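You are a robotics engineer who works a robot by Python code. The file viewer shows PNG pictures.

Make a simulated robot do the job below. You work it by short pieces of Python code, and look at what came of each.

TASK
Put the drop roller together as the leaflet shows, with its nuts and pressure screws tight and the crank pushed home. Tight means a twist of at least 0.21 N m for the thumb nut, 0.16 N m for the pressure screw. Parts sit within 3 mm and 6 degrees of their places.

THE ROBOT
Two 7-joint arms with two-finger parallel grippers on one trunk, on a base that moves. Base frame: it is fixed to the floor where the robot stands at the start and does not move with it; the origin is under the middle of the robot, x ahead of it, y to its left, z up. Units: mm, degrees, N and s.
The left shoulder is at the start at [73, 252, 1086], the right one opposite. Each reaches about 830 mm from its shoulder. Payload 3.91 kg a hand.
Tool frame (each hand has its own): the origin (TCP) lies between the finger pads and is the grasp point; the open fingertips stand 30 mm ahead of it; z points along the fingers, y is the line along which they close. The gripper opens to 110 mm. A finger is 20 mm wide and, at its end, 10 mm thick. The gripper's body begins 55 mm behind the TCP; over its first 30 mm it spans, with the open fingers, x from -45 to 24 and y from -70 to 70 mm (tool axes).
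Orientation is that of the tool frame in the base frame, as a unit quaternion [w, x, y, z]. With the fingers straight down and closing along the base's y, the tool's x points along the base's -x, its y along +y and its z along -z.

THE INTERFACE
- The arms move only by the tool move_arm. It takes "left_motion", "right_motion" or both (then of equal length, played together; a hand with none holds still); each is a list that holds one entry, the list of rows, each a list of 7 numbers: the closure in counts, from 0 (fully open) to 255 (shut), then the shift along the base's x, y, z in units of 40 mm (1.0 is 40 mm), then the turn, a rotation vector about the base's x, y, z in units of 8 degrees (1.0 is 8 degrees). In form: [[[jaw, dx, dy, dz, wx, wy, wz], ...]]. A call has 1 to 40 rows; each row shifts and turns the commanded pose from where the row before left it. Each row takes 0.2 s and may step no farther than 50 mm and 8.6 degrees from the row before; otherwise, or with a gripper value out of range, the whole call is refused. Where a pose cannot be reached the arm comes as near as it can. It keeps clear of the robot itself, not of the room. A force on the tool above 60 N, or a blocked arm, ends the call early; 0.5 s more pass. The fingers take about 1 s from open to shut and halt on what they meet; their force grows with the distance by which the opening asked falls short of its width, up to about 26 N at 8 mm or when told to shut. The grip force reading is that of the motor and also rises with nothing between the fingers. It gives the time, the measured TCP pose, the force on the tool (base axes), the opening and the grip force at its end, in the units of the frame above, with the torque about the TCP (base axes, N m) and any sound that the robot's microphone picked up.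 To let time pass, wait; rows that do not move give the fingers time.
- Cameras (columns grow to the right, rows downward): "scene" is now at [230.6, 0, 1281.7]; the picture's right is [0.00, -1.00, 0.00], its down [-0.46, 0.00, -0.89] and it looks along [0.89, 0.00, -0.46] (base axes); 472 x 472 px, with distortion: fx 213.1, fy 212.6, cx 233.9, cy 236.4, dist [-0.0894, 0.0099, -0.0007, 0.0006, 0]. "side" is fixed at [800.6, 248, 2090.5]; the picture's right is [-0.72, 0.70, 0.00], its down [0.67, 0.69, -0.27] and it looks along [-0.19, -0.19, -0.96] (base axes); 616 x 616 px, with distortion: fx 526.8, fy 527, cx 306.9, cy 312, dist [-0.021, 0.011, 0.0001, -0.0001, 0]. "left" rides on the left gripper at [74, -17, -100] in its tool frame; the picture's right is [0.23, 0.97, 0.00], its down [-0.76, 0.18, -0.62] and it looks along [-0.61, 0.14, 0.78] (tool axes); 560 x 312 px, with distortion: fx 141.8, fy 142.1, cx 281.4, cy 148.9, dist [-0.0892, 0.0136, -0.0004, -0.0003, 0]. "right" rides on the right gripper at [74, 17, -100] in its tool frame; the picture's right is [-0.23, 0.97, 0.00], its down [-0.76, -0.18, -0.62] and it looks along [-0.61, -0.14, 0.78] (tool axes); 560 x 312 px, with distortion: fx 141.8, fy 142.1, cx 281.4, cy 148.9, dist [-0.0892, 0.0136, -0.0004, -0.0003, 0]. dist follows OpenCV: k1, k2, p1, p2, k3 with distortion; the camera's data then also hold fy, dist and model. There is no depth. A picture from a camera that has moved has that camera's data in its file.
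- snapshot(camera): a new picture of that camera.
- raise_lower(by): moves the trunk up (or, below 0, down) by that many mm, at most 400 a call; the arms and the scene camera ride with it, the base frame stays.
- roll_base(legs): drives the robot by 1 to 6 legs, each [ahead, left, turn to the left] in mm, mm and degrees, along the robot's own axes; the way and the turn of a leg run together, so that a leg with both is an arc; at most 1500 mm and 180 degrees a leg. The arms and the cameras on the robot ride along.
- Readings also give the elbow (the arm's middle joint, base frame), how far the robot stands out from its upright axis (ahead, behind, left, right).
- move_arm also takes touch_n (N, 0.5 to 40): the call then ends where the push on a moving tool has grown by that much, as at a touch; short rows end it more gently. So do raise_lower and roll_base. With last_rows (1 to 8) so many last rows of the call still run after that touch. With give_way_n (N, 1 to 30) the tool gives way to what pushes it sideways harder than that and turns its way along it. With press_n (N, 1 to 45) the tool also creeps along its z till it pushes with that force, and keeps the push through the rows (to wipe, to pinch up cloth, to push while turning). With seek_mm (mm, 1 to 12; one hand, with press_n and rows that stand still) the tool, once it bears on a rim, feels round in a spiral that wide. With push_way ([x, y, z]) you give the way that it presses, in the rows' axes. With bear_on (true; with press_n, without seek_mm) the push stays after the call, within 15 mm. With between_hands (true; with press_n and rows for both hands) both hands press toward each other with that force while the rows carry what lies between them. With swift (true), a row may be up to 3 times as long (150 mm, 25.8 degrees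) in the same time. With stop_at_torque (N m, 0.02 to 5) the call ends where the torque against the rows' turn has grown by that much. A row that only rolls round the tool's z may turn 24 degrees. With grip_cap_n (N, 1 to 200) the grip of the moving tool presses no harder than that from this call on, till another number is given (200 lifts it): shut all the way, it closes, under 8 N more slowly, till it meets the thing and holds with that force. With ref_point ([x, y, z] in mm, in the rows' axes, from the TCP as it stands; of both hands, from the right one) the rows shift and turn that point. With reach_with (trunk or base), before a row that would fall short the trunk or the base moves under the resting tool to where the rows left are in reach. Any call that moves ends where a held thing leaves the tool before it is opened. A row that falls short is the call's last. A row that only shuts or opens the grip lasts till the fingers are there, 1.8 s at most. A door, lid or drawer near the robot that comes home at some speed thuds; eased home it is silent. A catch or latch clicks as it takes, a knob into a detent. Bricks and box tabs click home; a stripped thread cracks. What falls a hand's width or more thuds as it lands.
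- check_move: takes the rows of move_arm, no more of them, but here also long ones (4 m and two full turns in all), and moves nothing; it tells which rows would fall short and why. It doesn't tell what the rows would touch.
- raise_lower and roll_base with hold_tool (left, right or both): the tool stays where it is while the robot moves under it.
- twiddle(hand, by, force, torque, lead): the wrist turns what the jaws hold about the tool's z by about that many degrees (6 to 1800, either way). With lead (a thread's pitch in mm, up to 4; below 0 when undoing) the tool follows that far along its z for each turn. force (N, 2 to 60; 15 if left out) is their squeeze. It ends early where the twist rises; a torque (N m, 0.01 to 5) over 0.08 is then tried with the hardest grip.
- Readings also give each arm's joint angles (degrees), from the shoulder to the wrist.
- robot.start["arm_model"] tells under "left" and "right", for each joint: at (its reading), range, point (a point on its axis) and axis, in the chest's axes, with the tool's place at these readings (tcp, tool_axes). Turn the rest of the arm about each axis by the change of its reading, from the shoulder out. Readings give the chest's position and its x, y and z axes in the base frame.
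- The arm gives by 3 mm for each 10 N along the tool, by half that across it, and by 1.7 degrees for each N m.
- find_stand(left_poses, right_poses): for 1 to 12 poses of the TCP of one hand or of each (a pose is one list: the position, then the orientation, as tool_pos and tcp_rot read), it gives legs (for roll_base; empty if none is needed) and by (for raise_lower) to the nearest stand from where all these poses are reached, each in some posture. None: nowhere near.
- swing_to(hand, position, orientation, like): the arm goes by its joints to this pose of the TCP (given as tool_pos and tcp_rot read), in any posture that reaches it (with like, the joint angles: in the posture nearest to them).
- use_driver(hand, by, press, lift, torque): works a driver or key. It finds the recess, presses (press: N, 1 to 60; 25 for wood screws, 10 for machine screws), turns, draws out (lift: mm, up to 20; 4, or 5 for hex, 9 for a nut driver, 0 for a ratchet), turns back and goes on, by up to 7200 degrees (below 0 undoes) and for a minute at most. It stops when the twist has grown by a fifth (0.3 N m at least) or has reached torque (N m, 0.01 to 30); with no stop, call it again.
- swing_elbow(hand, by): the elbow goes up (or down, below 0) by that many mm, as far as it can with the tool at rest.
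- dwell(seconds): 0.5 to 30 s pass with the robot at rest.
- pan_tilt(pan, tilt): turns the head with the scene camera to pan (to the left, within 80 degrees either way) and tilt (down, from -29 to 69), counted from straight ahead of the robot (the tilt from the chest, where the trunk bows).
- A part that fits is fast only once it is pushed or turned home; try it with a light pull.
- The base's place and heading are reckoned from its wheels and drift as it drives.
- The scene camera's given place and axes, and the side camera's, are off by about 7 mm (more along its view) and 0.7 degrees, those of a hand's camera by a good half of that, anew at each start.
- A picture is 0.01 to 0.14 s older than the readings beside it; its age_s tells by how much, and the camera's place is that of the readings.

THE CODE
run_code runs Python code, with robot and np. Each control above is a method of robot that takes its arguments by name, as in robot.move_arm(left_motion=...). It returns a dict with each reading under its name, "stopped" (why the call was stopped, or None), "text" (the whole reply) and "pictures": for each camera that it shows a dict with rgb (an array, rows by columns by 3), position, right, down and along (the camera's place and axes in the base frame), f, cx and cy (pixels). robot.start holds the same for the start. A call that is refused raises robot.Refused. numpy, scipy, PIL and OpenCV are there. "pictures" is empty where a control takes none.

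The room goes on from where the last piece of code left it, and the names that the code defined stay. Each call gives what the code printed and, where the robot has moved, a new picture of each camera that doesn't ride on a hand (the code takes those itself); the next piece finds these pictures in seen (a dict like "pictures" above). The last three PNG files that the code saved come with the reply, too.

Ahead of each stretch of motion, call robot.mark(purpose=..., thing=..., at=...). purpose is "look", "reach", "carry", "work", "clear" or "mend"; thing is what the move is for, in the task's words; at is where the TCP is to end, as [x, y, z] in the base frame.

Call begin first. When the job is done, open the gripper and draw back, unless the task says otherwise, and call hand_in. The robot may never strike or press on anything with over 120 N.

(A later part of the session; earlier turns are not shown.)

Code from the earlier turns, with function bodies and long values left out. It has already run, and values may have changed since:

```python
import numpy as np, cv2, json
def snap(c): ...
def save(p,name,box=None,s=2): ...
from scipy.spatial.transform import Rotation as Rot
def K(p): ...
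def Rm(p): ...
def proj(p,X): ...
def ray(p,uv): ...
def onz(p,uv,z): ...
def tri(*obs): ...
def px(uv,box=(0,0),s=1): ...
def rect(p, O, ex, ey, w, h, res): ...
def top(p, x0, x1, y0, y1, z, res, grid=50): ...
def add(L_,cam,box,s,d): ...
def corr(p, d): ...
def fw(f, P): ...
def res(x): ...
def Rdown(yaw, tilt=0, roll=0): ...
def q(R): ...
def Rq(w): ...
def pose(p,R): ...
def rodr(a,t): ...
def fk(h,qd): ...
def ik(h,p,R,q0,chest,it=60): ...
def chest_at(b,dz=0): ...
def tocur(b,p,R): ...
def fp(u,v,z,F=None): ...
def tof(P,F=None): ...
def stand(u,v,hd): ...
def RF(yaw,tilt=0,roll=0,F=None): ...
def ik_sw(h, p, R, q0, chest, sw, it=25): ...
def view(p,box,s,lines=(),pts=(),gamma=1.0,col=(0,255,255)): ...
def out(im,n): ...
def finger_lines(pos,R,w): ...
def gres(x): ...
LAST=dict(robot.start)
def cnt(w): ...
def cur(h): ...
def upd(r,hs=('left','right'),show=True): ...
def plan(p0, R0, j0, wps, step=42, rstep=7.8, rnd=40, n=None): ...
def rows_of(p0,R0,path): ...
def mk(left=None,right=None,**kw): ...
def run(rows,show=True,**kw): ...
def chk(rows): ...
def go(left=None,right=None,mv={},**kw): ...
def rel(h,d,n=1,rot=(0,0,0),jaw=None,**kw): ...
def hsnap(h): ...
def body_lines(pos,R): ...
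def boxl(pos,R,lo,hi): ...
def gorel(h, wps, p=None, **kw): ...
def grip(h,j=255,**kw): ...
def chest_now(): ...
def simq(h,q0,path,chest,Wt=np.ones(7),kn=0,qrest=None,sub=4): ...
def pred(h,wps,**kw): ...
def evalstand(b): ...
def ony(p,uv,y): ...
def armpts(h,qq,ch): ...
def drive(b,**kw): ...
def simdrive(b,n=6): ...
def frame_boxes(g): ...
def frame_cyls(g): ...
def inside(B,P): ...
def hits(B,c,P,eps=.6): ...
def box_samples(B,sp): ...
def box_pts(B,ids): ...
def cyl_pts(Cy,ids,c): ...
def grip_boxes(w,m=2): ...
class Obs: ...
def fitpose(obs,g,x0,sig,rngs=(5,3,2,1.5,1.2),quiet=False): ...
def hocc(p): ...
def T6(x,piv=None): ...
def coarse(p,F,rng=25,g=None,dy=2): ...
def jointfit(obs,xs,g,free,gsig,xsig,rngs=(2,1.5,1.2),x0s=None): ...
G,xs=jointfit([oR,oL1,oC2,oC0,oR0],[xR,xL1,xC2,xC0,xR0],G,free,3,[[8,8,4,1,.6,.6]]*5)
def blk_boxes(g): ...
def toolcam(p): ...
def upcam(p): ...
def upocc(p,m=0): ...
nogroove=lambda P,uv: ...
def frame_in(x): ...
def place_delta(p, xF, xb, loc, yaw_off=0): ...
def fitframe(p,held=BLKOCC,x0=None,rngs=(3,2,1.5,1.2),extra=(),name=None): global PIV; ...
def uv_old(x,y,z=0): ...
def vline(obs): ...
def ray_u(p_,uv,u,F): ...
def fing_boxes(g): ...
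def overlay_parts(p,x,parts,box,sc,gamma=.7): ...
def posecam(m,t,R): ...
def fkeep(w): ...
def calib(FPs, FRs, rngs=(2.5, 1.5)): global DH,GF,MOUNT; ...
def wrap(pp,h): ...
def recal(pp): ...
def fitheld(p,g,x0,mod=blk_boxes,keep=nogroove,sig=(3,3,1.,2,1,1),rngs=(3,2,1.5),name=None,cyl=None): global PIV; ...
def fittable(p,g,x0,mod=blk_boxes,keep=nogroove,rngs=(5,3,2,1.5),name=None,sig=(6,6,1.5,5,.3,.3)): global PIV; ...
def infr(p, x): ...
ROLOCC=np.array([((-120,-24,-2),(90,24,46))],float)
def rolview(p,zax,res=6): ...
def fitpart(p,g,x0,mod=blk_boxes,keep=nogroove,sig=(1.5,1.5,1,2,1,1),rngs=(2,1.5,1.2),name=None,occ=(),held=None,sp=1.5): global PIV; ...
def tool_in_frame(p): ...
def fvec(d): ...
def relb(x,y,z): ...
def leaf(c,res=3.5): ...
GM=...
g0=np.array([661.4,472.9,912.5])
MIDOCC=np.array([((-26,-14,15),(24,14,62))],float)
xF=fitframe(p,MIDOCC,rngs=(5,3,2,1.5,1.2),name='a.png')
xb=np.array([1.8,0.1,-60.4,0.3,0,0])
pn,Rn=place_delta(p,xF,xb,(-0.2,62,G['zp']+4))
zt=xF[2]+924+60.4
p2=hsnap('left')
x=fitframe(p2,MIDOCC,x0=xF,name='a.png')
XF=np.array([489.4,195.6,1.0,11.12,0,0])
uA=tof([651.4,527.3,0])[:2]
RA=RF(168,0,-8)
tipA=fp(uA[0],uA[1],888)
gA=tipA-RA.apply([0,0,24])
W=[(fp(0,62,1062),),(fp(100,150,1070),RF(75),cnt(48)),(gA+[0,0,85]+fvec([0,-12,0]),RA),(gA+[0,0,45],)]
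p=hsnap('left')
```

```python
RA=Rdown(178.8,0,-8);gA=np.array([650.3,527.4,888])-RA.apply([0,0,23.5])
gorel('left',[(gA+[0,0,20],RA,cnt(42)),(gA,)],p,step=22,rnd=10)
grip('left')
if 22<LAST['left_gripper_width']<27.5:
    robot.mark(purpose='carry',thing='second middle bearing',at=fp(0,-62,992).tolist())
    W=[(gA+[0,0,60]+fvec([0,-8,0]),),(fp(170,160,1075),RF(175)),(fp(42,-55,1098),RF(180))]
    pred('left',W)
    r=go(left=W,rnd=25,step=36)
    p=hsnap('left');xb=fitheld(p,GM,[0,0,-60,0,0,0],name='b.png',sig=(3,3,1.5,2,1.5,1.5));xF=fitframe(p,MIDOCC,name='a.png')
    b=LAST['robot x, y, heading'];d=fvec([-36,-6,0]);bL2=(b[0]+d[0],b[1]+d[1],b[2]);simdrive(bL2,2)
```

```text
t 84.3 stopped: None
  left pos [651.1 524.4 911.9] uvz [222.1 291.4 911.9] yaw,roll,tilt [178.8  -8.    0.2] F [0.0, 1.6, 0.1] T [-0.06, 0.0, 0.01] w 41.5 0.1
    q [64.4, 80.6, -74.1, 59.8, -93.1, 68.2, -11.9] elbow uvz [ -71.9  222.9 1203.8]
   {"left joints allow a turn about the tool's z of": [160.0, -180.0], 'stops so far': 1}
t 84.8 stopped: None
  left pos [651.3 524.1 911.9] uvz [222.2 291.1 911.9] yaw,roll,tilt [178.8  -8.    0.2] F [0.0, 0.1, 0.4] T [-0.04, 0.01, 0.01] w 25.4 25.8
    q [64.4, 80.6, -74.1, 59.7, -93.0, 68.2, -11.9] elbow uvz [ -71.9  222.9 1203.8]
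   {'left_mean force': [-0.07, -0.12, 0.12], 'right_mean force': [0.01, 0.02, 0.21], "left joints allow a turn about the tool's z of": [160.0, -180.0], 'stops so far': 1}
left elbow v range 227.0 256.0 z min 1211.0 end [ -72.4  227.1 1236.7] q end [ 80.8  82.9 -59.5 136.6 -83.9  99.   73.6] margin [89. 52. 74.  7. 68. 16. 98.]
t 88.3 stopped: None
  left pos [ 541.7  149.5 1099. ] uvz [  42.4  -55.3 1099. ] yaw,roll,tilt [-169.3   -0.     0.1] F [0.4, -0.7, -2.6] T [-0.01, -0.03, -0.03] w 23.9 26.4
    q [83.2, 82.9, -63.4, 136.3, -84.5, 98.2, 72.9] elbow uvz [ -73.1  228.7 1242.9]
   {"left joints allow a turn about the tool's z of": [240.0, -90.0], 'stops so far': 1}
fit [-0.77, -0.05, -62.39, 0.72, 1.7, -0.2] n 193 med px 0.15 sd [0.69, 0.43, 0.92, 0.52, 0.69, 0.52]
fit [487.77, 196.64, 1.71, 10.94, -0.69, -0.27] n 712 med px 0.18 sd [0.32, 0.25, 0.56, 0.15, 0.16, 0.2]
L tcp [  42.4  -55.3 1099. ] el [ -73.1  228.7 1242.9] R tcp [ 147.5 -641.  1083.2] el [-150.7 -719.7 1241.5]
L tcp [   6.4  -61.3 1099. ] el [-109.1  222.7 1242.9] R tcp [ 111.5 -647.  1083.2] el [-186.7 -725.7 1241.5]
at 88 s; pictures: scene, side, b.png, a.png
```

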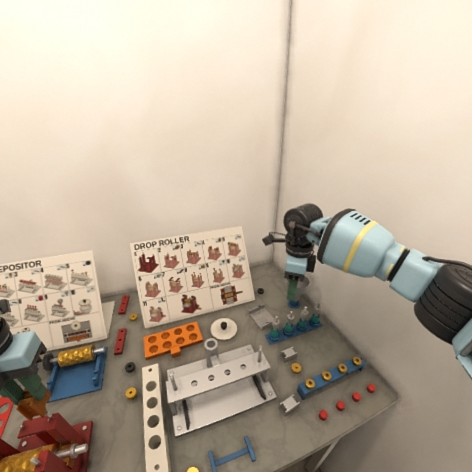

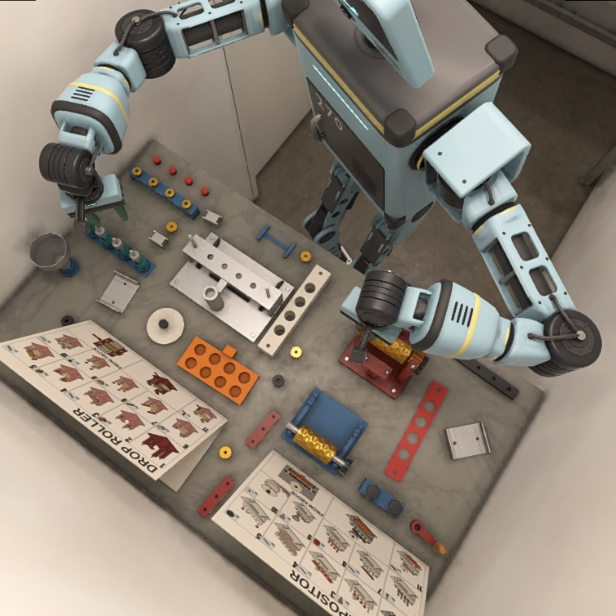

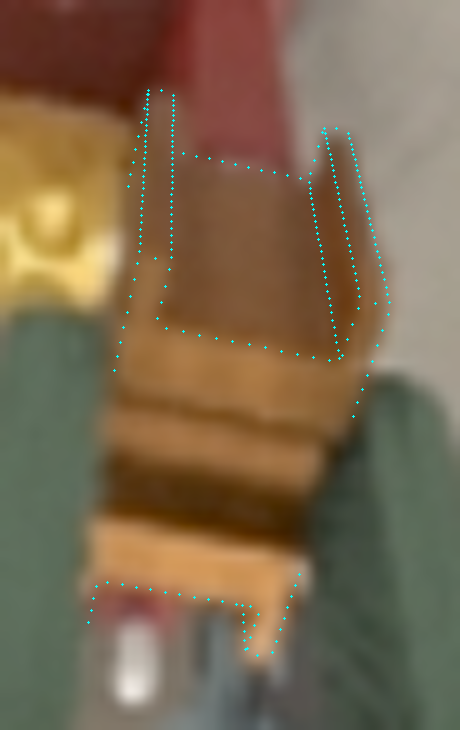

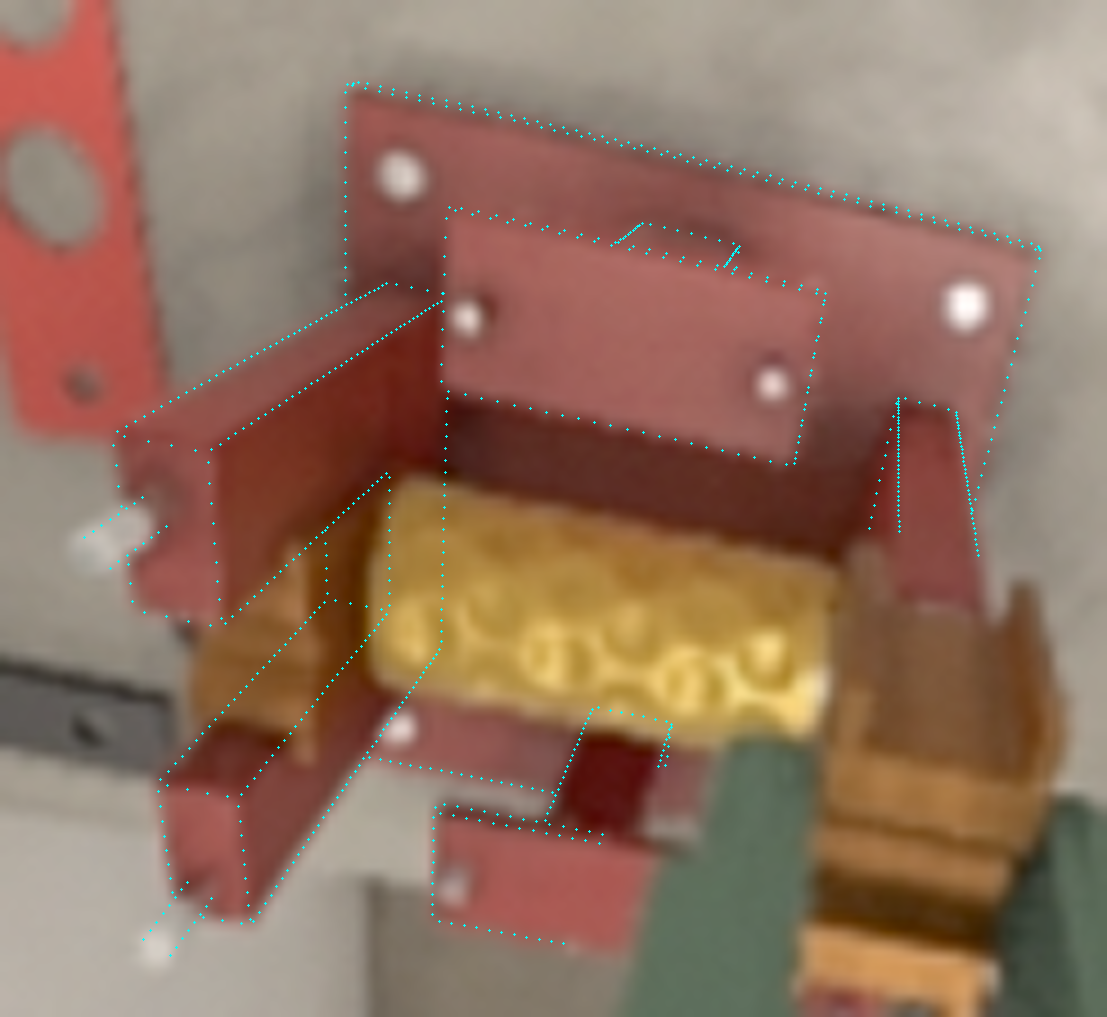

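```python
d=fvec([-41,-6,0]);bL2=(b[0]+d[0],b[1]+d[1],b[2])
r=drive(bL2)
p=hsnap('left');xF=fitframe(p,MIDOCC,rngs=(5,3,2,1.5,1.2),name='a.png');xb=fitheld(p,GM,xb,name='b.png',sig=(3,3,1.5,2,1.5,1.5));print(tool_in_frame(p))
pn,Rn=place_delta(p,xF,xb,(0,-62,G['zp']+4))
```

```text
t 89.8 stopped: None
  left pos [ 504.2  136.2 1097.7] uvz [   3.1  -61.1 1097.7] yaw,roll,tilt [-169.    -0.1   -0. ] F [-0.6, -0.4, -3.2] T [0.0, 0.0, 0.01] w 23.9 26.5
    q [83.1, 83.0, -63.4, 136.4, -84.6, 98.1, 73.3] elbow uvz [-114.2  221.7 1241. ]
  right pos [ 719.5 -418.5 1083.3] uvz [ 107.3 -646.9 1083.3] yaw,roll,tilt [-119.2   -0.2    0. ] F [0.5, 1.5, -1.0] T [-0.01, 0.04, 0.01] w 47.1 0.1
    q [97.9, 20.0, -80.5, 61.2, -96.0, 96.6, -29.2] elbow uvz [-191.2 -729.  1239.9]
   {'stops so far': 1}
base [160.5, -172.7, -9.0] wanted [ 161.5 -165.5   -9. ]
fit [489.07, 196.52, 0.47, 11.14, -0.38, 0.01] n 759 med px 0.18 sd [0.2, 0.16, 0.46, 0.14, 0.12, 0.14]
fit [-0.2, 0.26, -62.81, 0.63, 1.28, 0.15] n 186 med px 0.13 sd [0.54, 0.44, 0.86, 0.52, 0.56, 0.53]
(array([   2.4,  -61.5, 1096.9]), array([-179.9,   -0.3,   -0.1]))
shift [ -2.   -0.7 -35. ] turn -0.73
at 90 s; pictures: scene, side, a.png, b.png
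```

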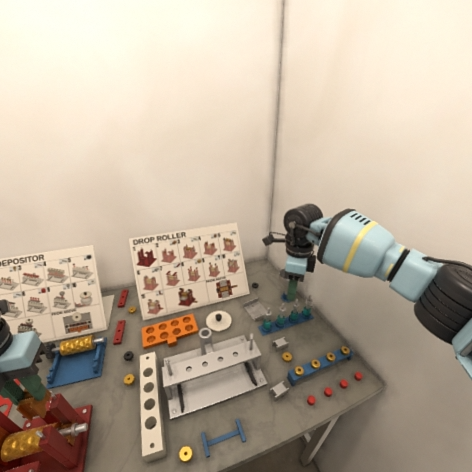

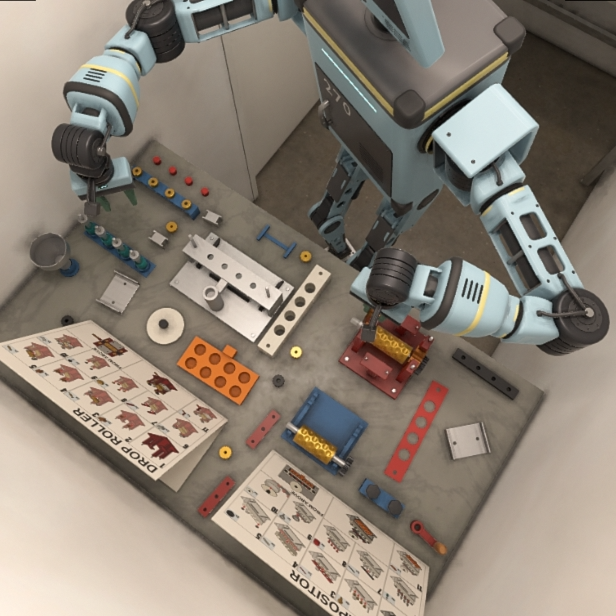

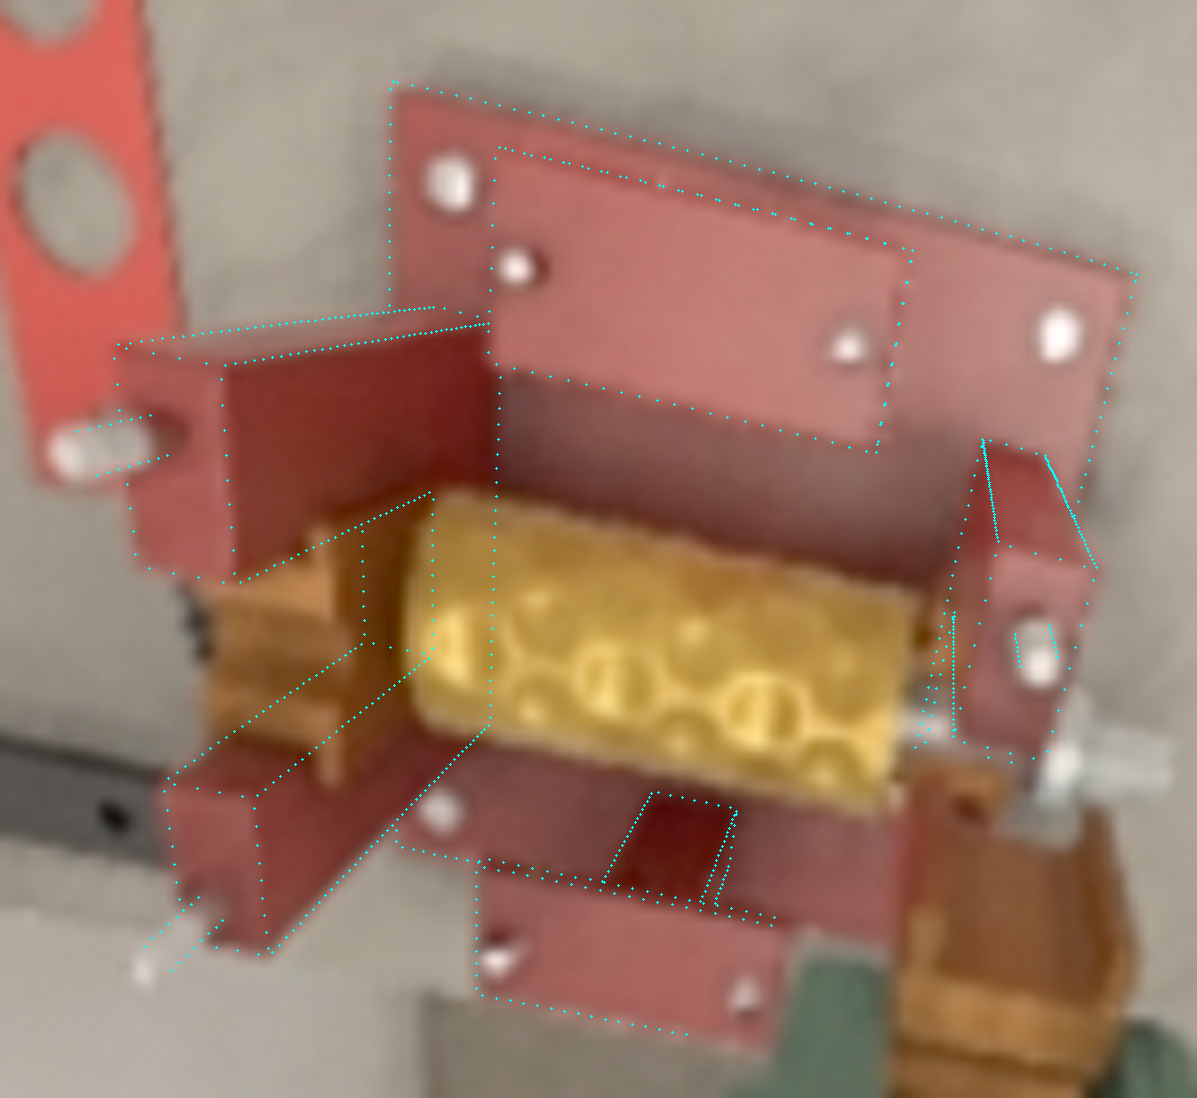

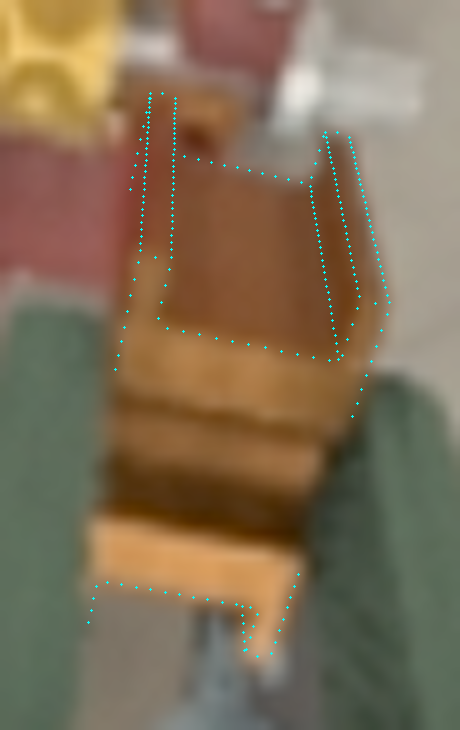

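```python
XF=np.array([489.1,196.5,0.6,11.12,0,0]);F0=XF[[0,1,3]].copy()
xb=np.array([0.0,0.2,-62.3,0.5,0,0]);pn,Rn=place_delta(p,xF,xb,(0,-62,G['zp']+6))
zt=xF[2]+924+62.3
r=gorel('left',[(pn+[0,0,12],Rn),(np.r_[pn[:2],zt],)],p,step=5,rnd=5,mv=dict(touch_n=7))
p2=hsnap('left');x=fitframe(p2,MIDOCC,x0=xF,name='a.png');print(tool_in_frame(p2));place_delta(p2,x,xb,(0,-62,927));
```

```text
shift [ -1.8  -0.8 -33.5] turn -0.6
t 95.2 stopped: stopped in row 24 (left hand): the force on the tool changed by as much as was asked; the commanded pose now lies on the row's line, as far along as the tool got
  left pos [501.4 134.  991.8] uvz [  0.  -63.7 991.8] yaw,roll,tilt [-169.3    0.    -0.1] F [3.3, -0.3, -3.1] T [0.01, -0.07, 0.02] w 23.9 25.4
    q [69.3, 82.6, -72.1, 135.6, -102.0, 83.8, 72.7] elbow uvz [-118.4  224.3 1220.5]
   {"left joints allow a turn about the tool's z of": [240.0, -100.0], 'stops so far': 1, 'stopped in row 24 (left hand)': "the force on the tool changed by as much as was asked; the commanded pose now lies on the row's line, as far along as the tool got"}
fit [489.33, 196.37, 0.52, 11.21, 0.0, -0.36] n 654 med px 0.2 sd [0.09, 0.1, 0.16, 0.08, 0.07, 0.1]
(array([ -0.9, -62.5, 989.9]), array([179.5,   0.1,  -0.4]))
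shift [ 0.7  0.5 -0.6] turn -0.05
at 95 s; pictures: scene, side, a.png
```

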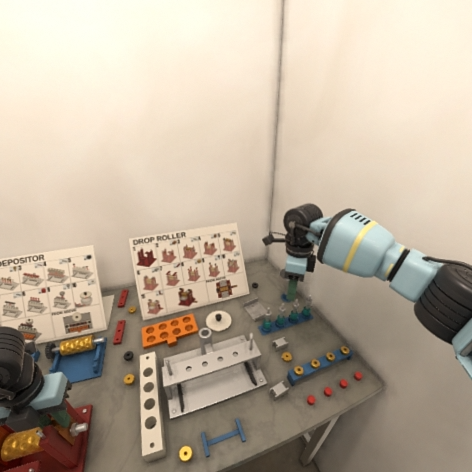

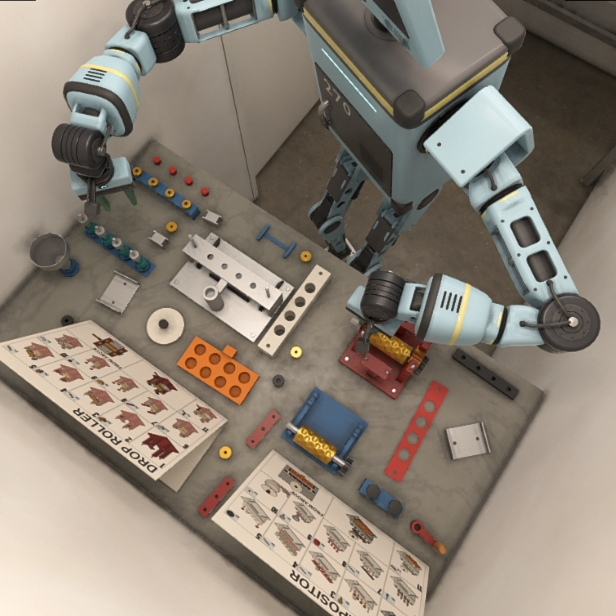

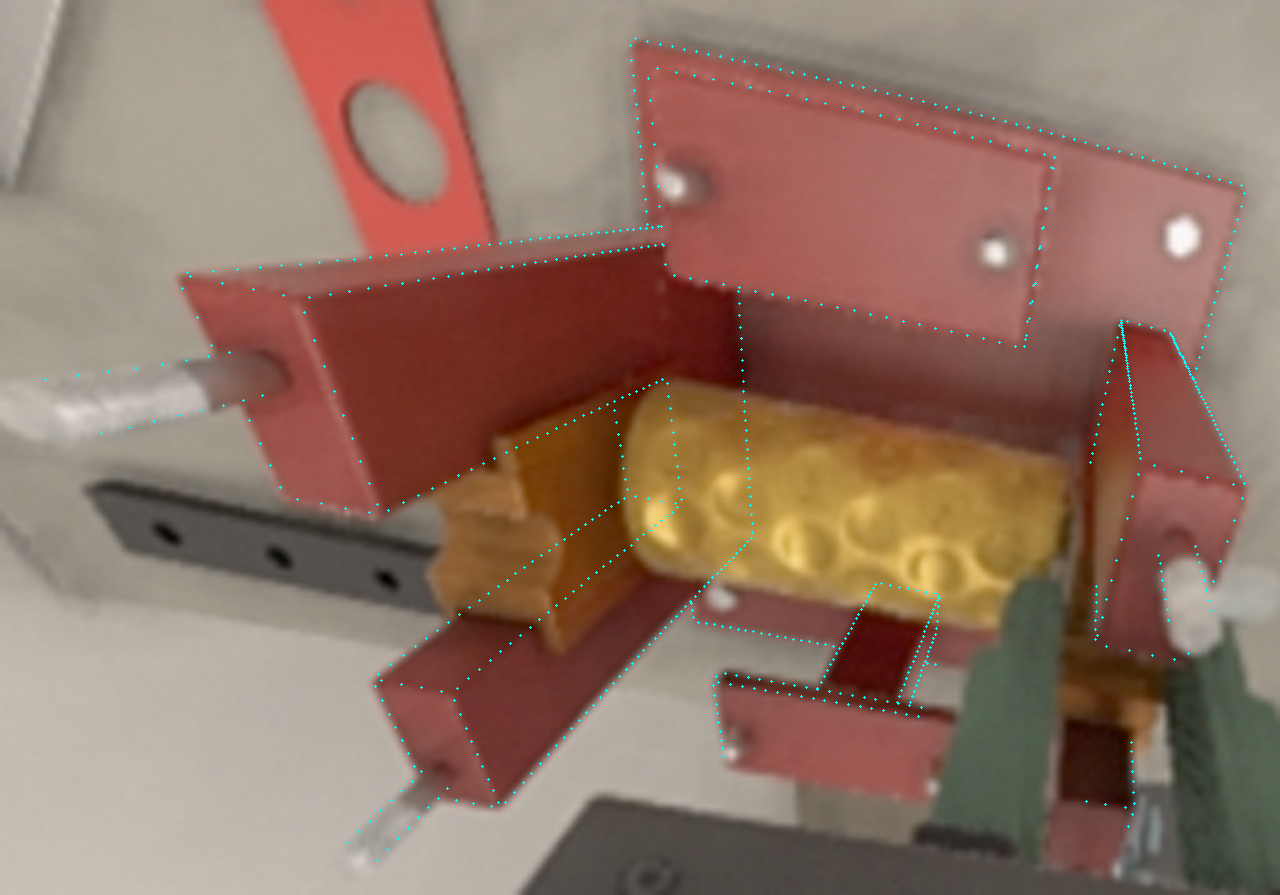

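```python
fitpart(p2,GM,[0,62,928,0,0,0],name='c.png',occ=[(np.zeros(3),Rot.identity(),np.array([((-20,-48,908),(20,48,949))],float))])
robot.mark(purpose='clear',thing='second middle bearing',at=fp(0,-62,1065).tolist())
grip('left',cnt(36))
W=[(fp(0,-62,1064),),(fp(120,-40,1068),RF(225),cnt(56)),(fp(274,-10,1005),RF(270)),(fp(274,-10,960),)]
pred('left',W);print(chk(mk(left=W+[(fp(274,-10,903),)])))
robot.mark(purpose='reach',thing='upper roller',at=fp(274,-10,905).tolist())
r=go(left=W,rnd=20)
p=hsnap('left');save(p,'a.png',s=2.5)
out(top(infr(p,XF),230,320,-120,100,882.5,6,20),'b.png');print(tof(p['tp']))
```

```text
fit [-0.14, 62.46, 928.9, -0.39, 0.12, 1.95] n 118 med px 0.11 sd [0.87, 1.16, 1.02, 0.62, 0.64, 0.9]
t 95.9 stopped: None
  left pos [499.4 135.3 991.1] uvz [ -1.7 -62.  991.1] yaw,roll,tilt [-169.3    0.    -0. ] F [-0.1, -0.4, -0.2] T [0.0, -0.04, -0.02] w 35.7 0.1
    q [69.2, 82.7, -72.1, 135.8, -102.1, 83.8, 72.8] elbow uvz [-117.9  222.5 1222.9]
   {'left_mean force': [0.62, -0.31, -0.33], 'right_mean force': [-0.29, -0.01, 0.11], "left joints allow a turn about the tool's z of": [240.0, -100.0], 'stops so far': 1}
left elbow v range 105.0 223.0 z min 1174.0 end [ -11.7  104.6 1173.6] q end [  77.1   54.   -67.8   63.5 -103.4   86.9  117.3] margin [90. 64. 77.  7. 61. 18. 53.]
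every row is in reach
t 99.6 stopped: None
  left pos [761.6 240.6 960.8] uvz [275.9  -9.3 960.8] yaw,roll,tilt [-79.   -0.1  -0.2] F [1.1, 0.2, 0.0] T [0.01, 0.0, -0.02] w 55.8 0.1
    q [76.5, 53.3, -66.5, 62.4, -104.1, 87.5, 116.4] elbow uvz [ -10.4   99.7 1172.1]
   {"left joints allow a turn about the tool's z of": [290.0, -50.0], 'stops so far': 1}
[274.1 -10.1 959.6]
at 100 s; pictures: scene, side, c.png, a.png, b.png
```

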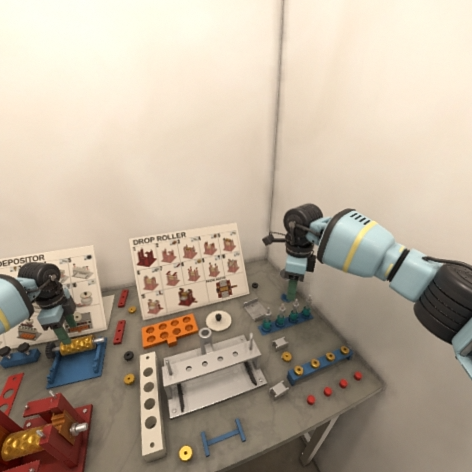

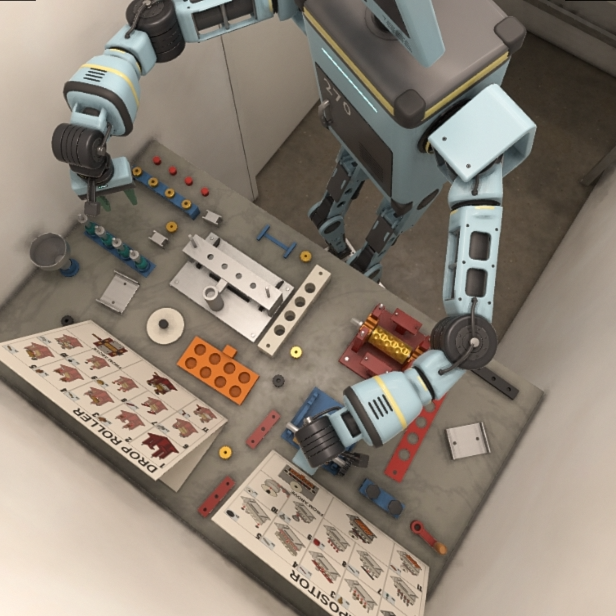

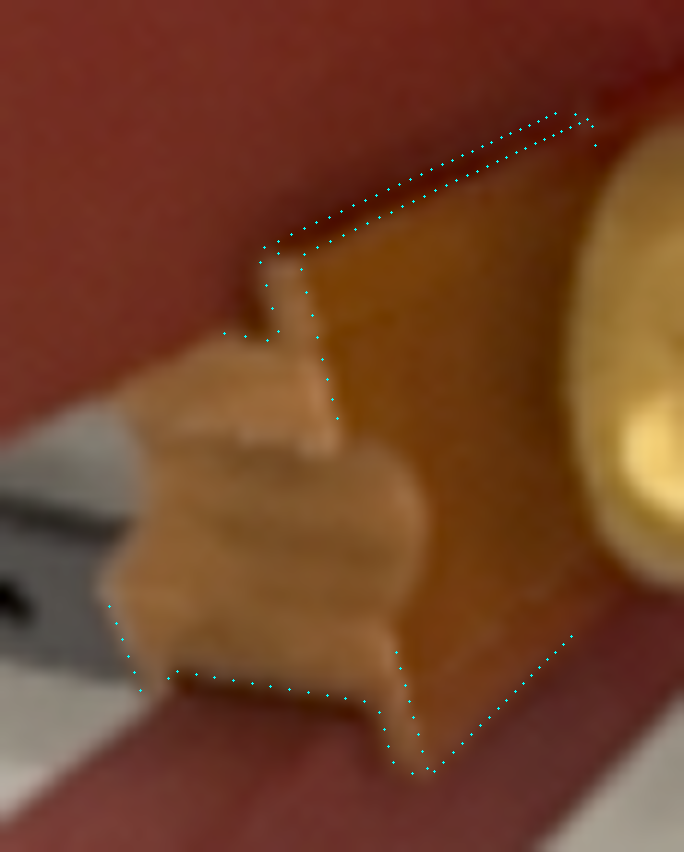

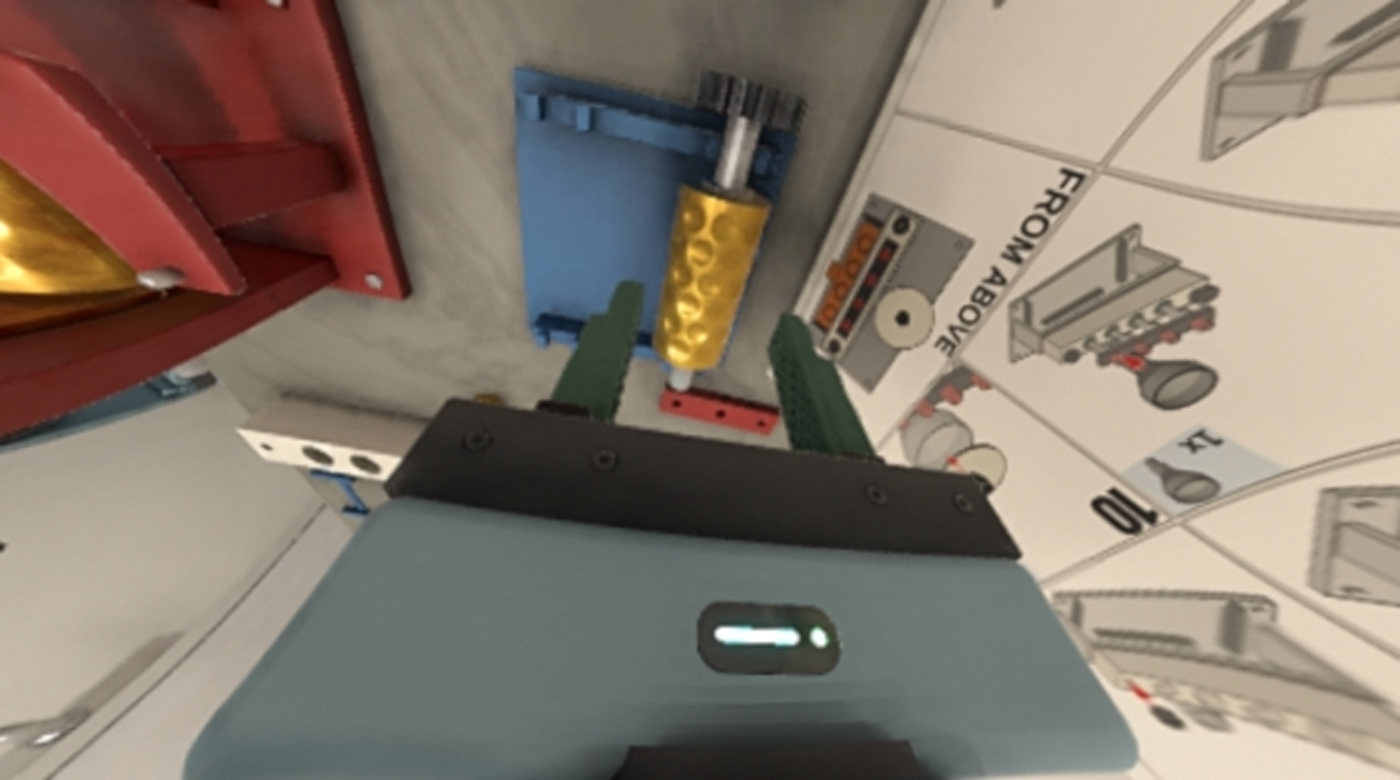

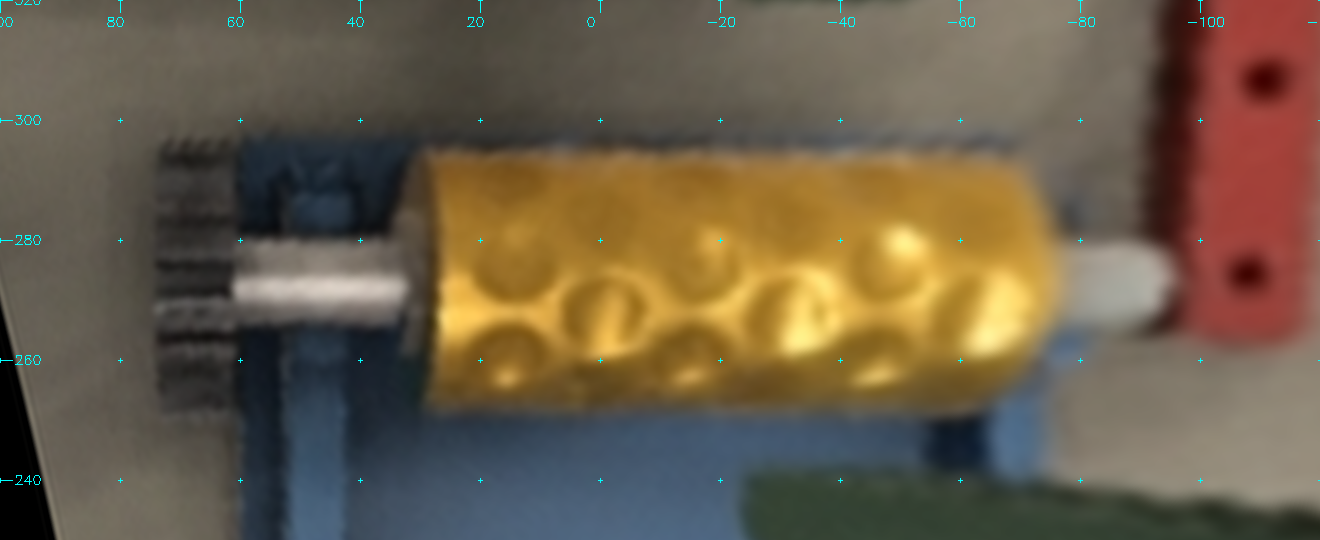

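```python
g0=fp(273.1,-8.5,904.5)
gorel('left',[(fp(273.1,-8.5,940),RF(270)),(g0,)],p,step=22,rnd=10)
grip('left')
pg=hsnap('left')
if 41<LAST['left_gripper_width']<46:
    robot.mark(purpose='carry',thing='upper roller',at=fp(0,7,994).tolist())
    W=[(fp(273,-8.5,975),),(fp(190,0,1085),),(fp(0,7,1085),),(fp(0,7,1042),)]
    pred('left',W)
    r=gorel('left',W,pg,step=32,rnd=25)
    p=hsnap('left');xF=fitframe(p,ROLOCC,name='a.png');print(tool_in_frame(p))
    out(np.vstack([rolview(pg,21.5),rolview(p,21.5)]),'b.png')
```

```text
t 100.9 stopped: None
  left pos [759.4 241.1 904.7] uvz [273.8  -8.4 904.7] yaw,roll,tilt [-79.    0.3   0.2] F [-0.4, 0.8, -0.4] T [0.0, 0.0, 0.03] w 55.8 0.1
    q [71.6, 51.4, -67.1, 58.7, -104.8, 80.7, 114.9] elbow uvz [ -13.3   96.7 1151. ]
   {"left joints allow a turn about the tool's z of": [280.0, -60.0], 'stops so far': 1}
t 102.0 stopped: None
  left pos [761.7 240.9 904.8] uvz [276.   -9.  904.8] yaw,roll,tilt [-79.    0.3   0.2] F [2.5, 0.4, 0.3] T [0.0, -0.08, 0.0] w 43.1 25.7
    q [71.7, 51.3, -67.1, 58.5, -104.9, 80.6, 114.8] elbow uvz [ -12.2   93.2 1150.5]
   {'left_mean force': [1.92, 0.25, 0.57], 'right_mean force': [-0.03, -0.09, 0.19], "left joints allow a turn about the tool's z of": [280.0, -60.0], 'stops so far': 1}
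left elbow v range 99.0 254.0 z min 1158.0 end [-183.8  253.9 1267.1] q end [ 71.5  97.6 -67.2 135.7 -91.6  83.3 149. ] margin [90. 49. 80.  8. 59. 15. 23.]
t 106.2 stopped: None
  left pos [ 488.9  202.7 1042.7] uvz [   1.     6.1 1042.7] yaw,roll,tilt [-79.    0.1   0.2] F [-0.5, 0.4, -12.9] T [-0.01, -0.04, -0.01] w 43.1 26.1
    q [73.3, 97.0, -69.1, 135.1, -91.6, 83.8, 148.8] elbow uvz [-182.4  252.3 1268.9]
   {"left joints allow a turn about the tool's z of": [320.0, -20.0], 'stops so far': 1}
fit [488.25, 196.11, 1.99, 10.84, -0.1, -0.07] n 257 med px 0.14 sd [0.25, 0.23, 0.47, 0.23, 0.2, 0.14]
(array([   0. ,    6.4, 1041.9]), array([-89.7,  -0.1,  -0. ]))
at 106 s; pictures: scene, side, a.png, b.png
```

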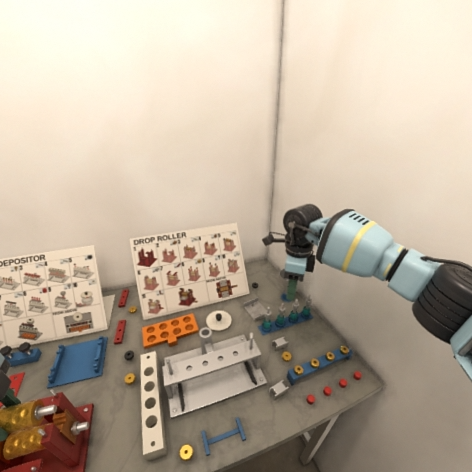

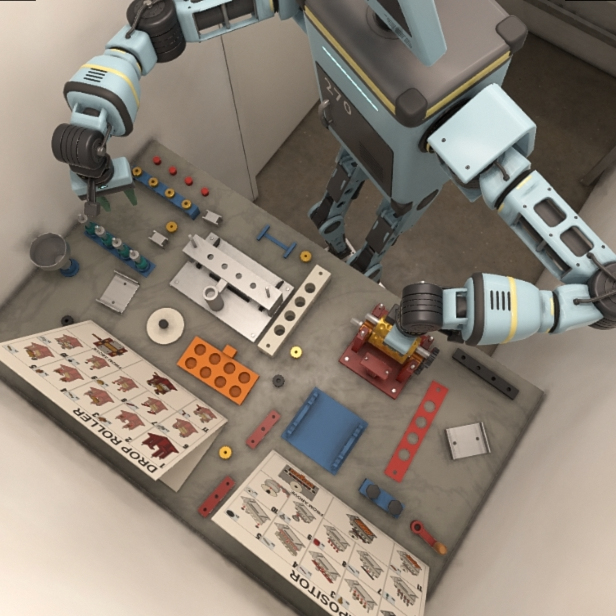

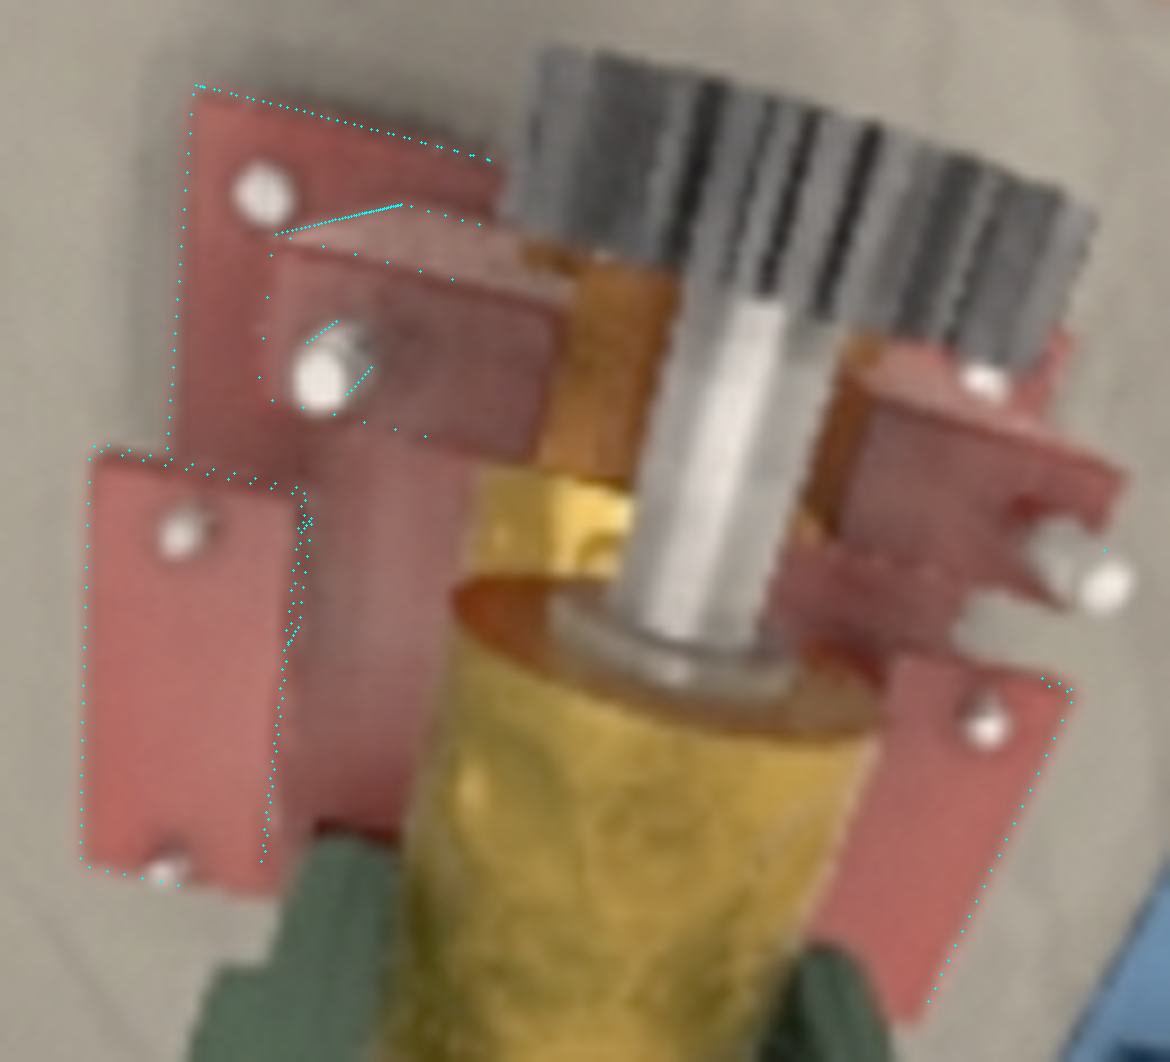

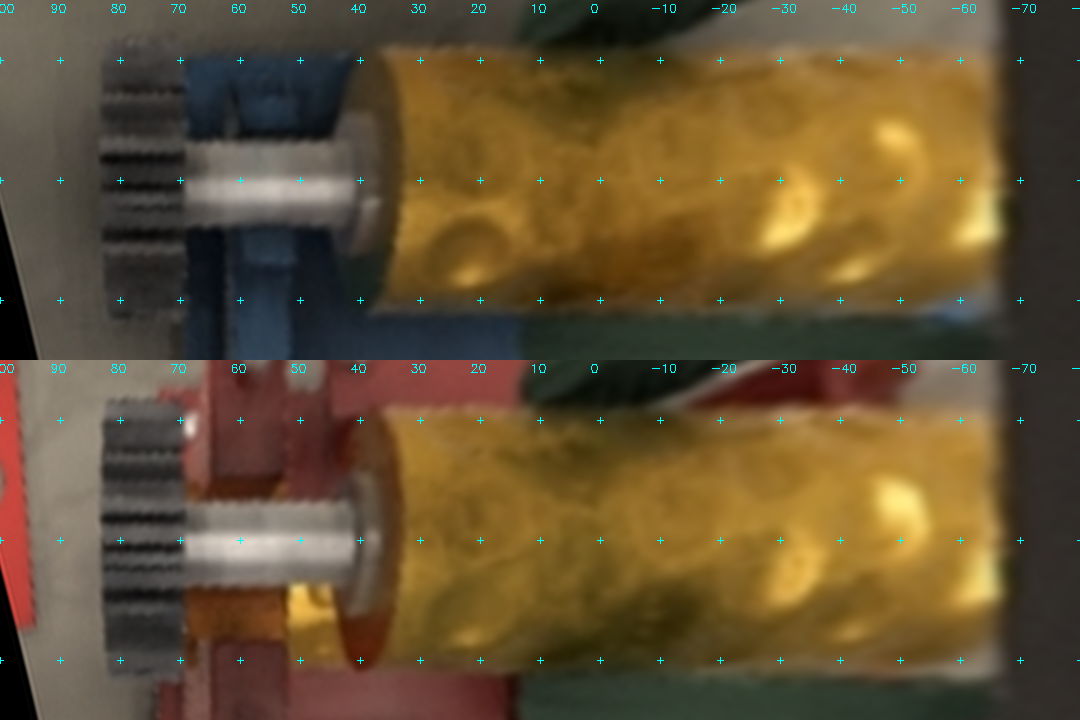

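```python
p0_=p['tp'];Rn=Rot.from_euler('z',-0.2,degrees=True)*p['tR']
r=gorel('left',[(p0_+fvec([0.3,0.6,-10]),Rn),(p0_+fvec([0.3,0.6,-54]),)],p,step=4,rnd=2,mv=dict(touch_n=13))
p2=hsnap('left');xF=fitframe(p2,ROLOCC,x0=xF,name='a.png');print(tool_in_frame(p2));out(rolview(p2,21.5),'b.png')
```

```text
t 109.9 stopped: stopped in row 16 (left hand): the force on the tool changed by as much as was asked; the commanded pose now lies on the row's line, as far along as the tool got
  left pos [488.2 203.7 997.6] uvz [  0.5   7.2 997.6] yaw,roll,tilt [-79.1   0.1   0.2] F [-0.5, 0.7, -11.5] T [-0.16, -0.04, -0.02] w 43.1 26.2
    q [68.0, 95.4, -73.5, 133.7, -98.6, 76.9, 149.5] elbow uvz [-173.9  249.3 1259.2]
   {"left joints allow a turn about the tool's z of": [320.0, -20.0], 'stops so far': 1, 'stopped in row 16 (left hand)': "the force on the tool changed by as much as was asked; the commanded pose now lies on the row's line, as far along as the tool got"}
fit [489.3, 196.5, 0.9, 11.15, -0.17, -0.05] n 297 med px 0.17 sd [0.14, 0.1, 0.34, 0.12, 0.1, 0.09]
(array([  0.5,   6.9, 996.1]), array([-90.3,  -0.2,   0. ]))
at 110 s; pictures: scene, side, a.png, b.png
```

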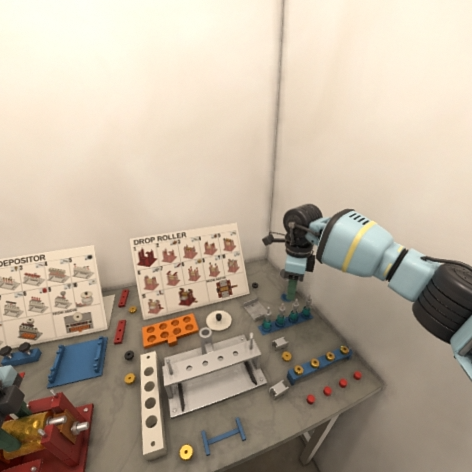

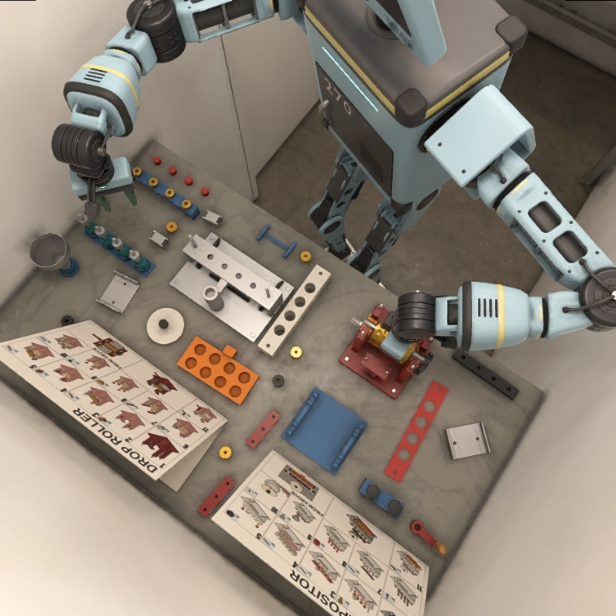

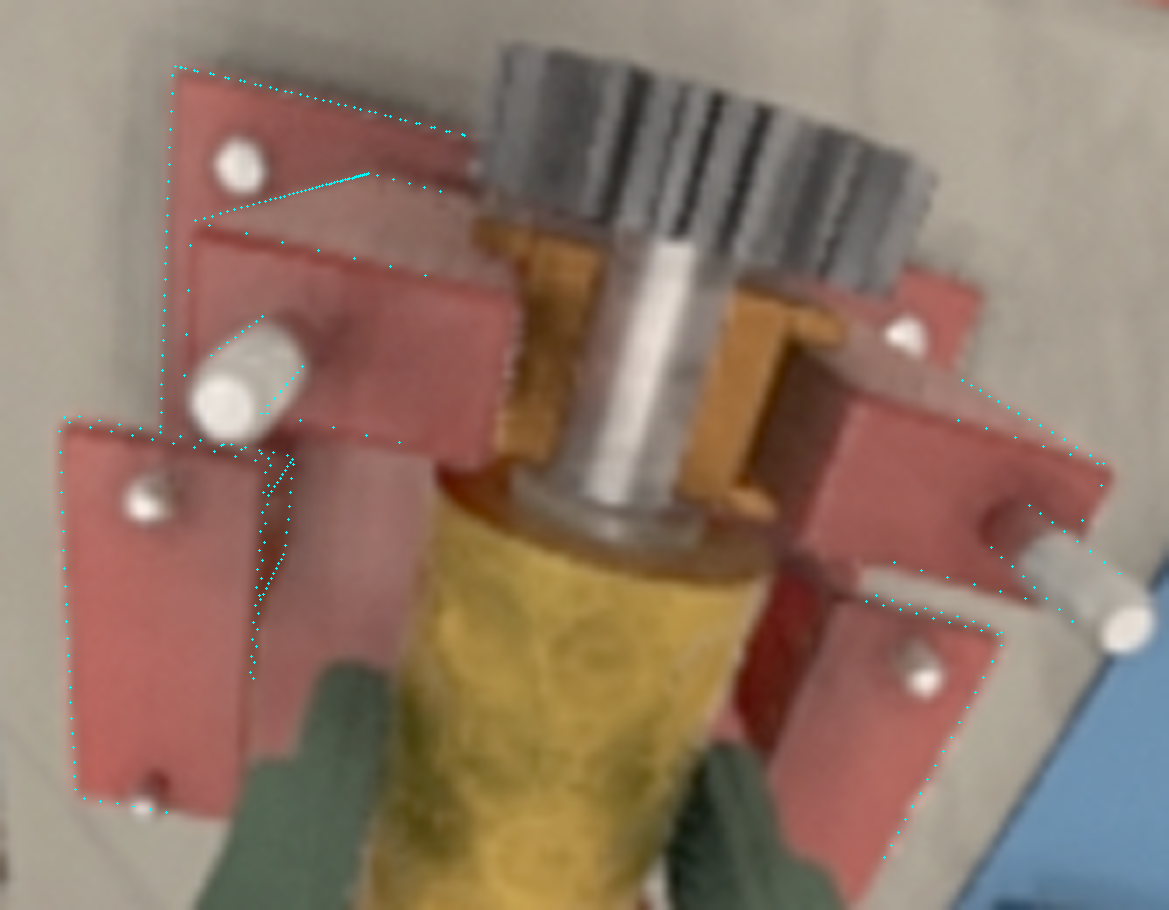

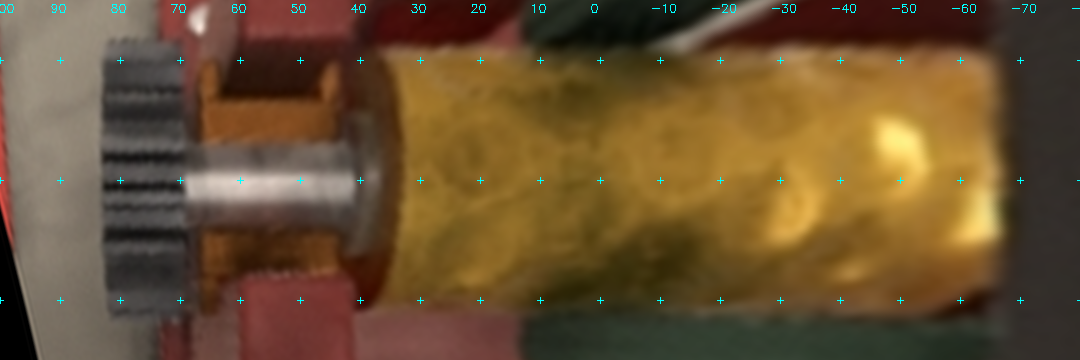

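```python
r=rel('left',fvec([0,0,-4.6]),n=4,touch_n=16)
p2=hsnap('left');xF=fitframe(p2,ROLOCC,x0=xF);print(tool_in_frame(p2));out(rolview(p2,21.5),'b.png')
```

```text
t 110.9 stopped: None
  left pos [487.8 203.4 997.6] uvz [  0.1   7.  997.6] yaw,roll,tilt [-79.    0.3   0.2] F [1.0, 2.7, -0.2] T [-0.1, -0.11, 0.03] w 43.1 26.2
    q [67.8, 95.5, -73.5, 133.8, -98.9, 76.7, 149.8] elbow uvz [-173.9  249.3 1259.2]
   {"left joints allow a turn about the tool's z of": [320.0, -20.0], 'stops so far': 1}
fit [489.18, 196.86, 0.3, 11.21, -0.28, -0.02] n 285 med px 0.18 sd [0.15, 0.11, 0.34, 0.13, 0.11, 0.1]
(array([  0. ,   6.6, 996. ]), array([-90.2,  -0.1,   0.2]))
at 111 s; pictures: scene, side, b.png
```

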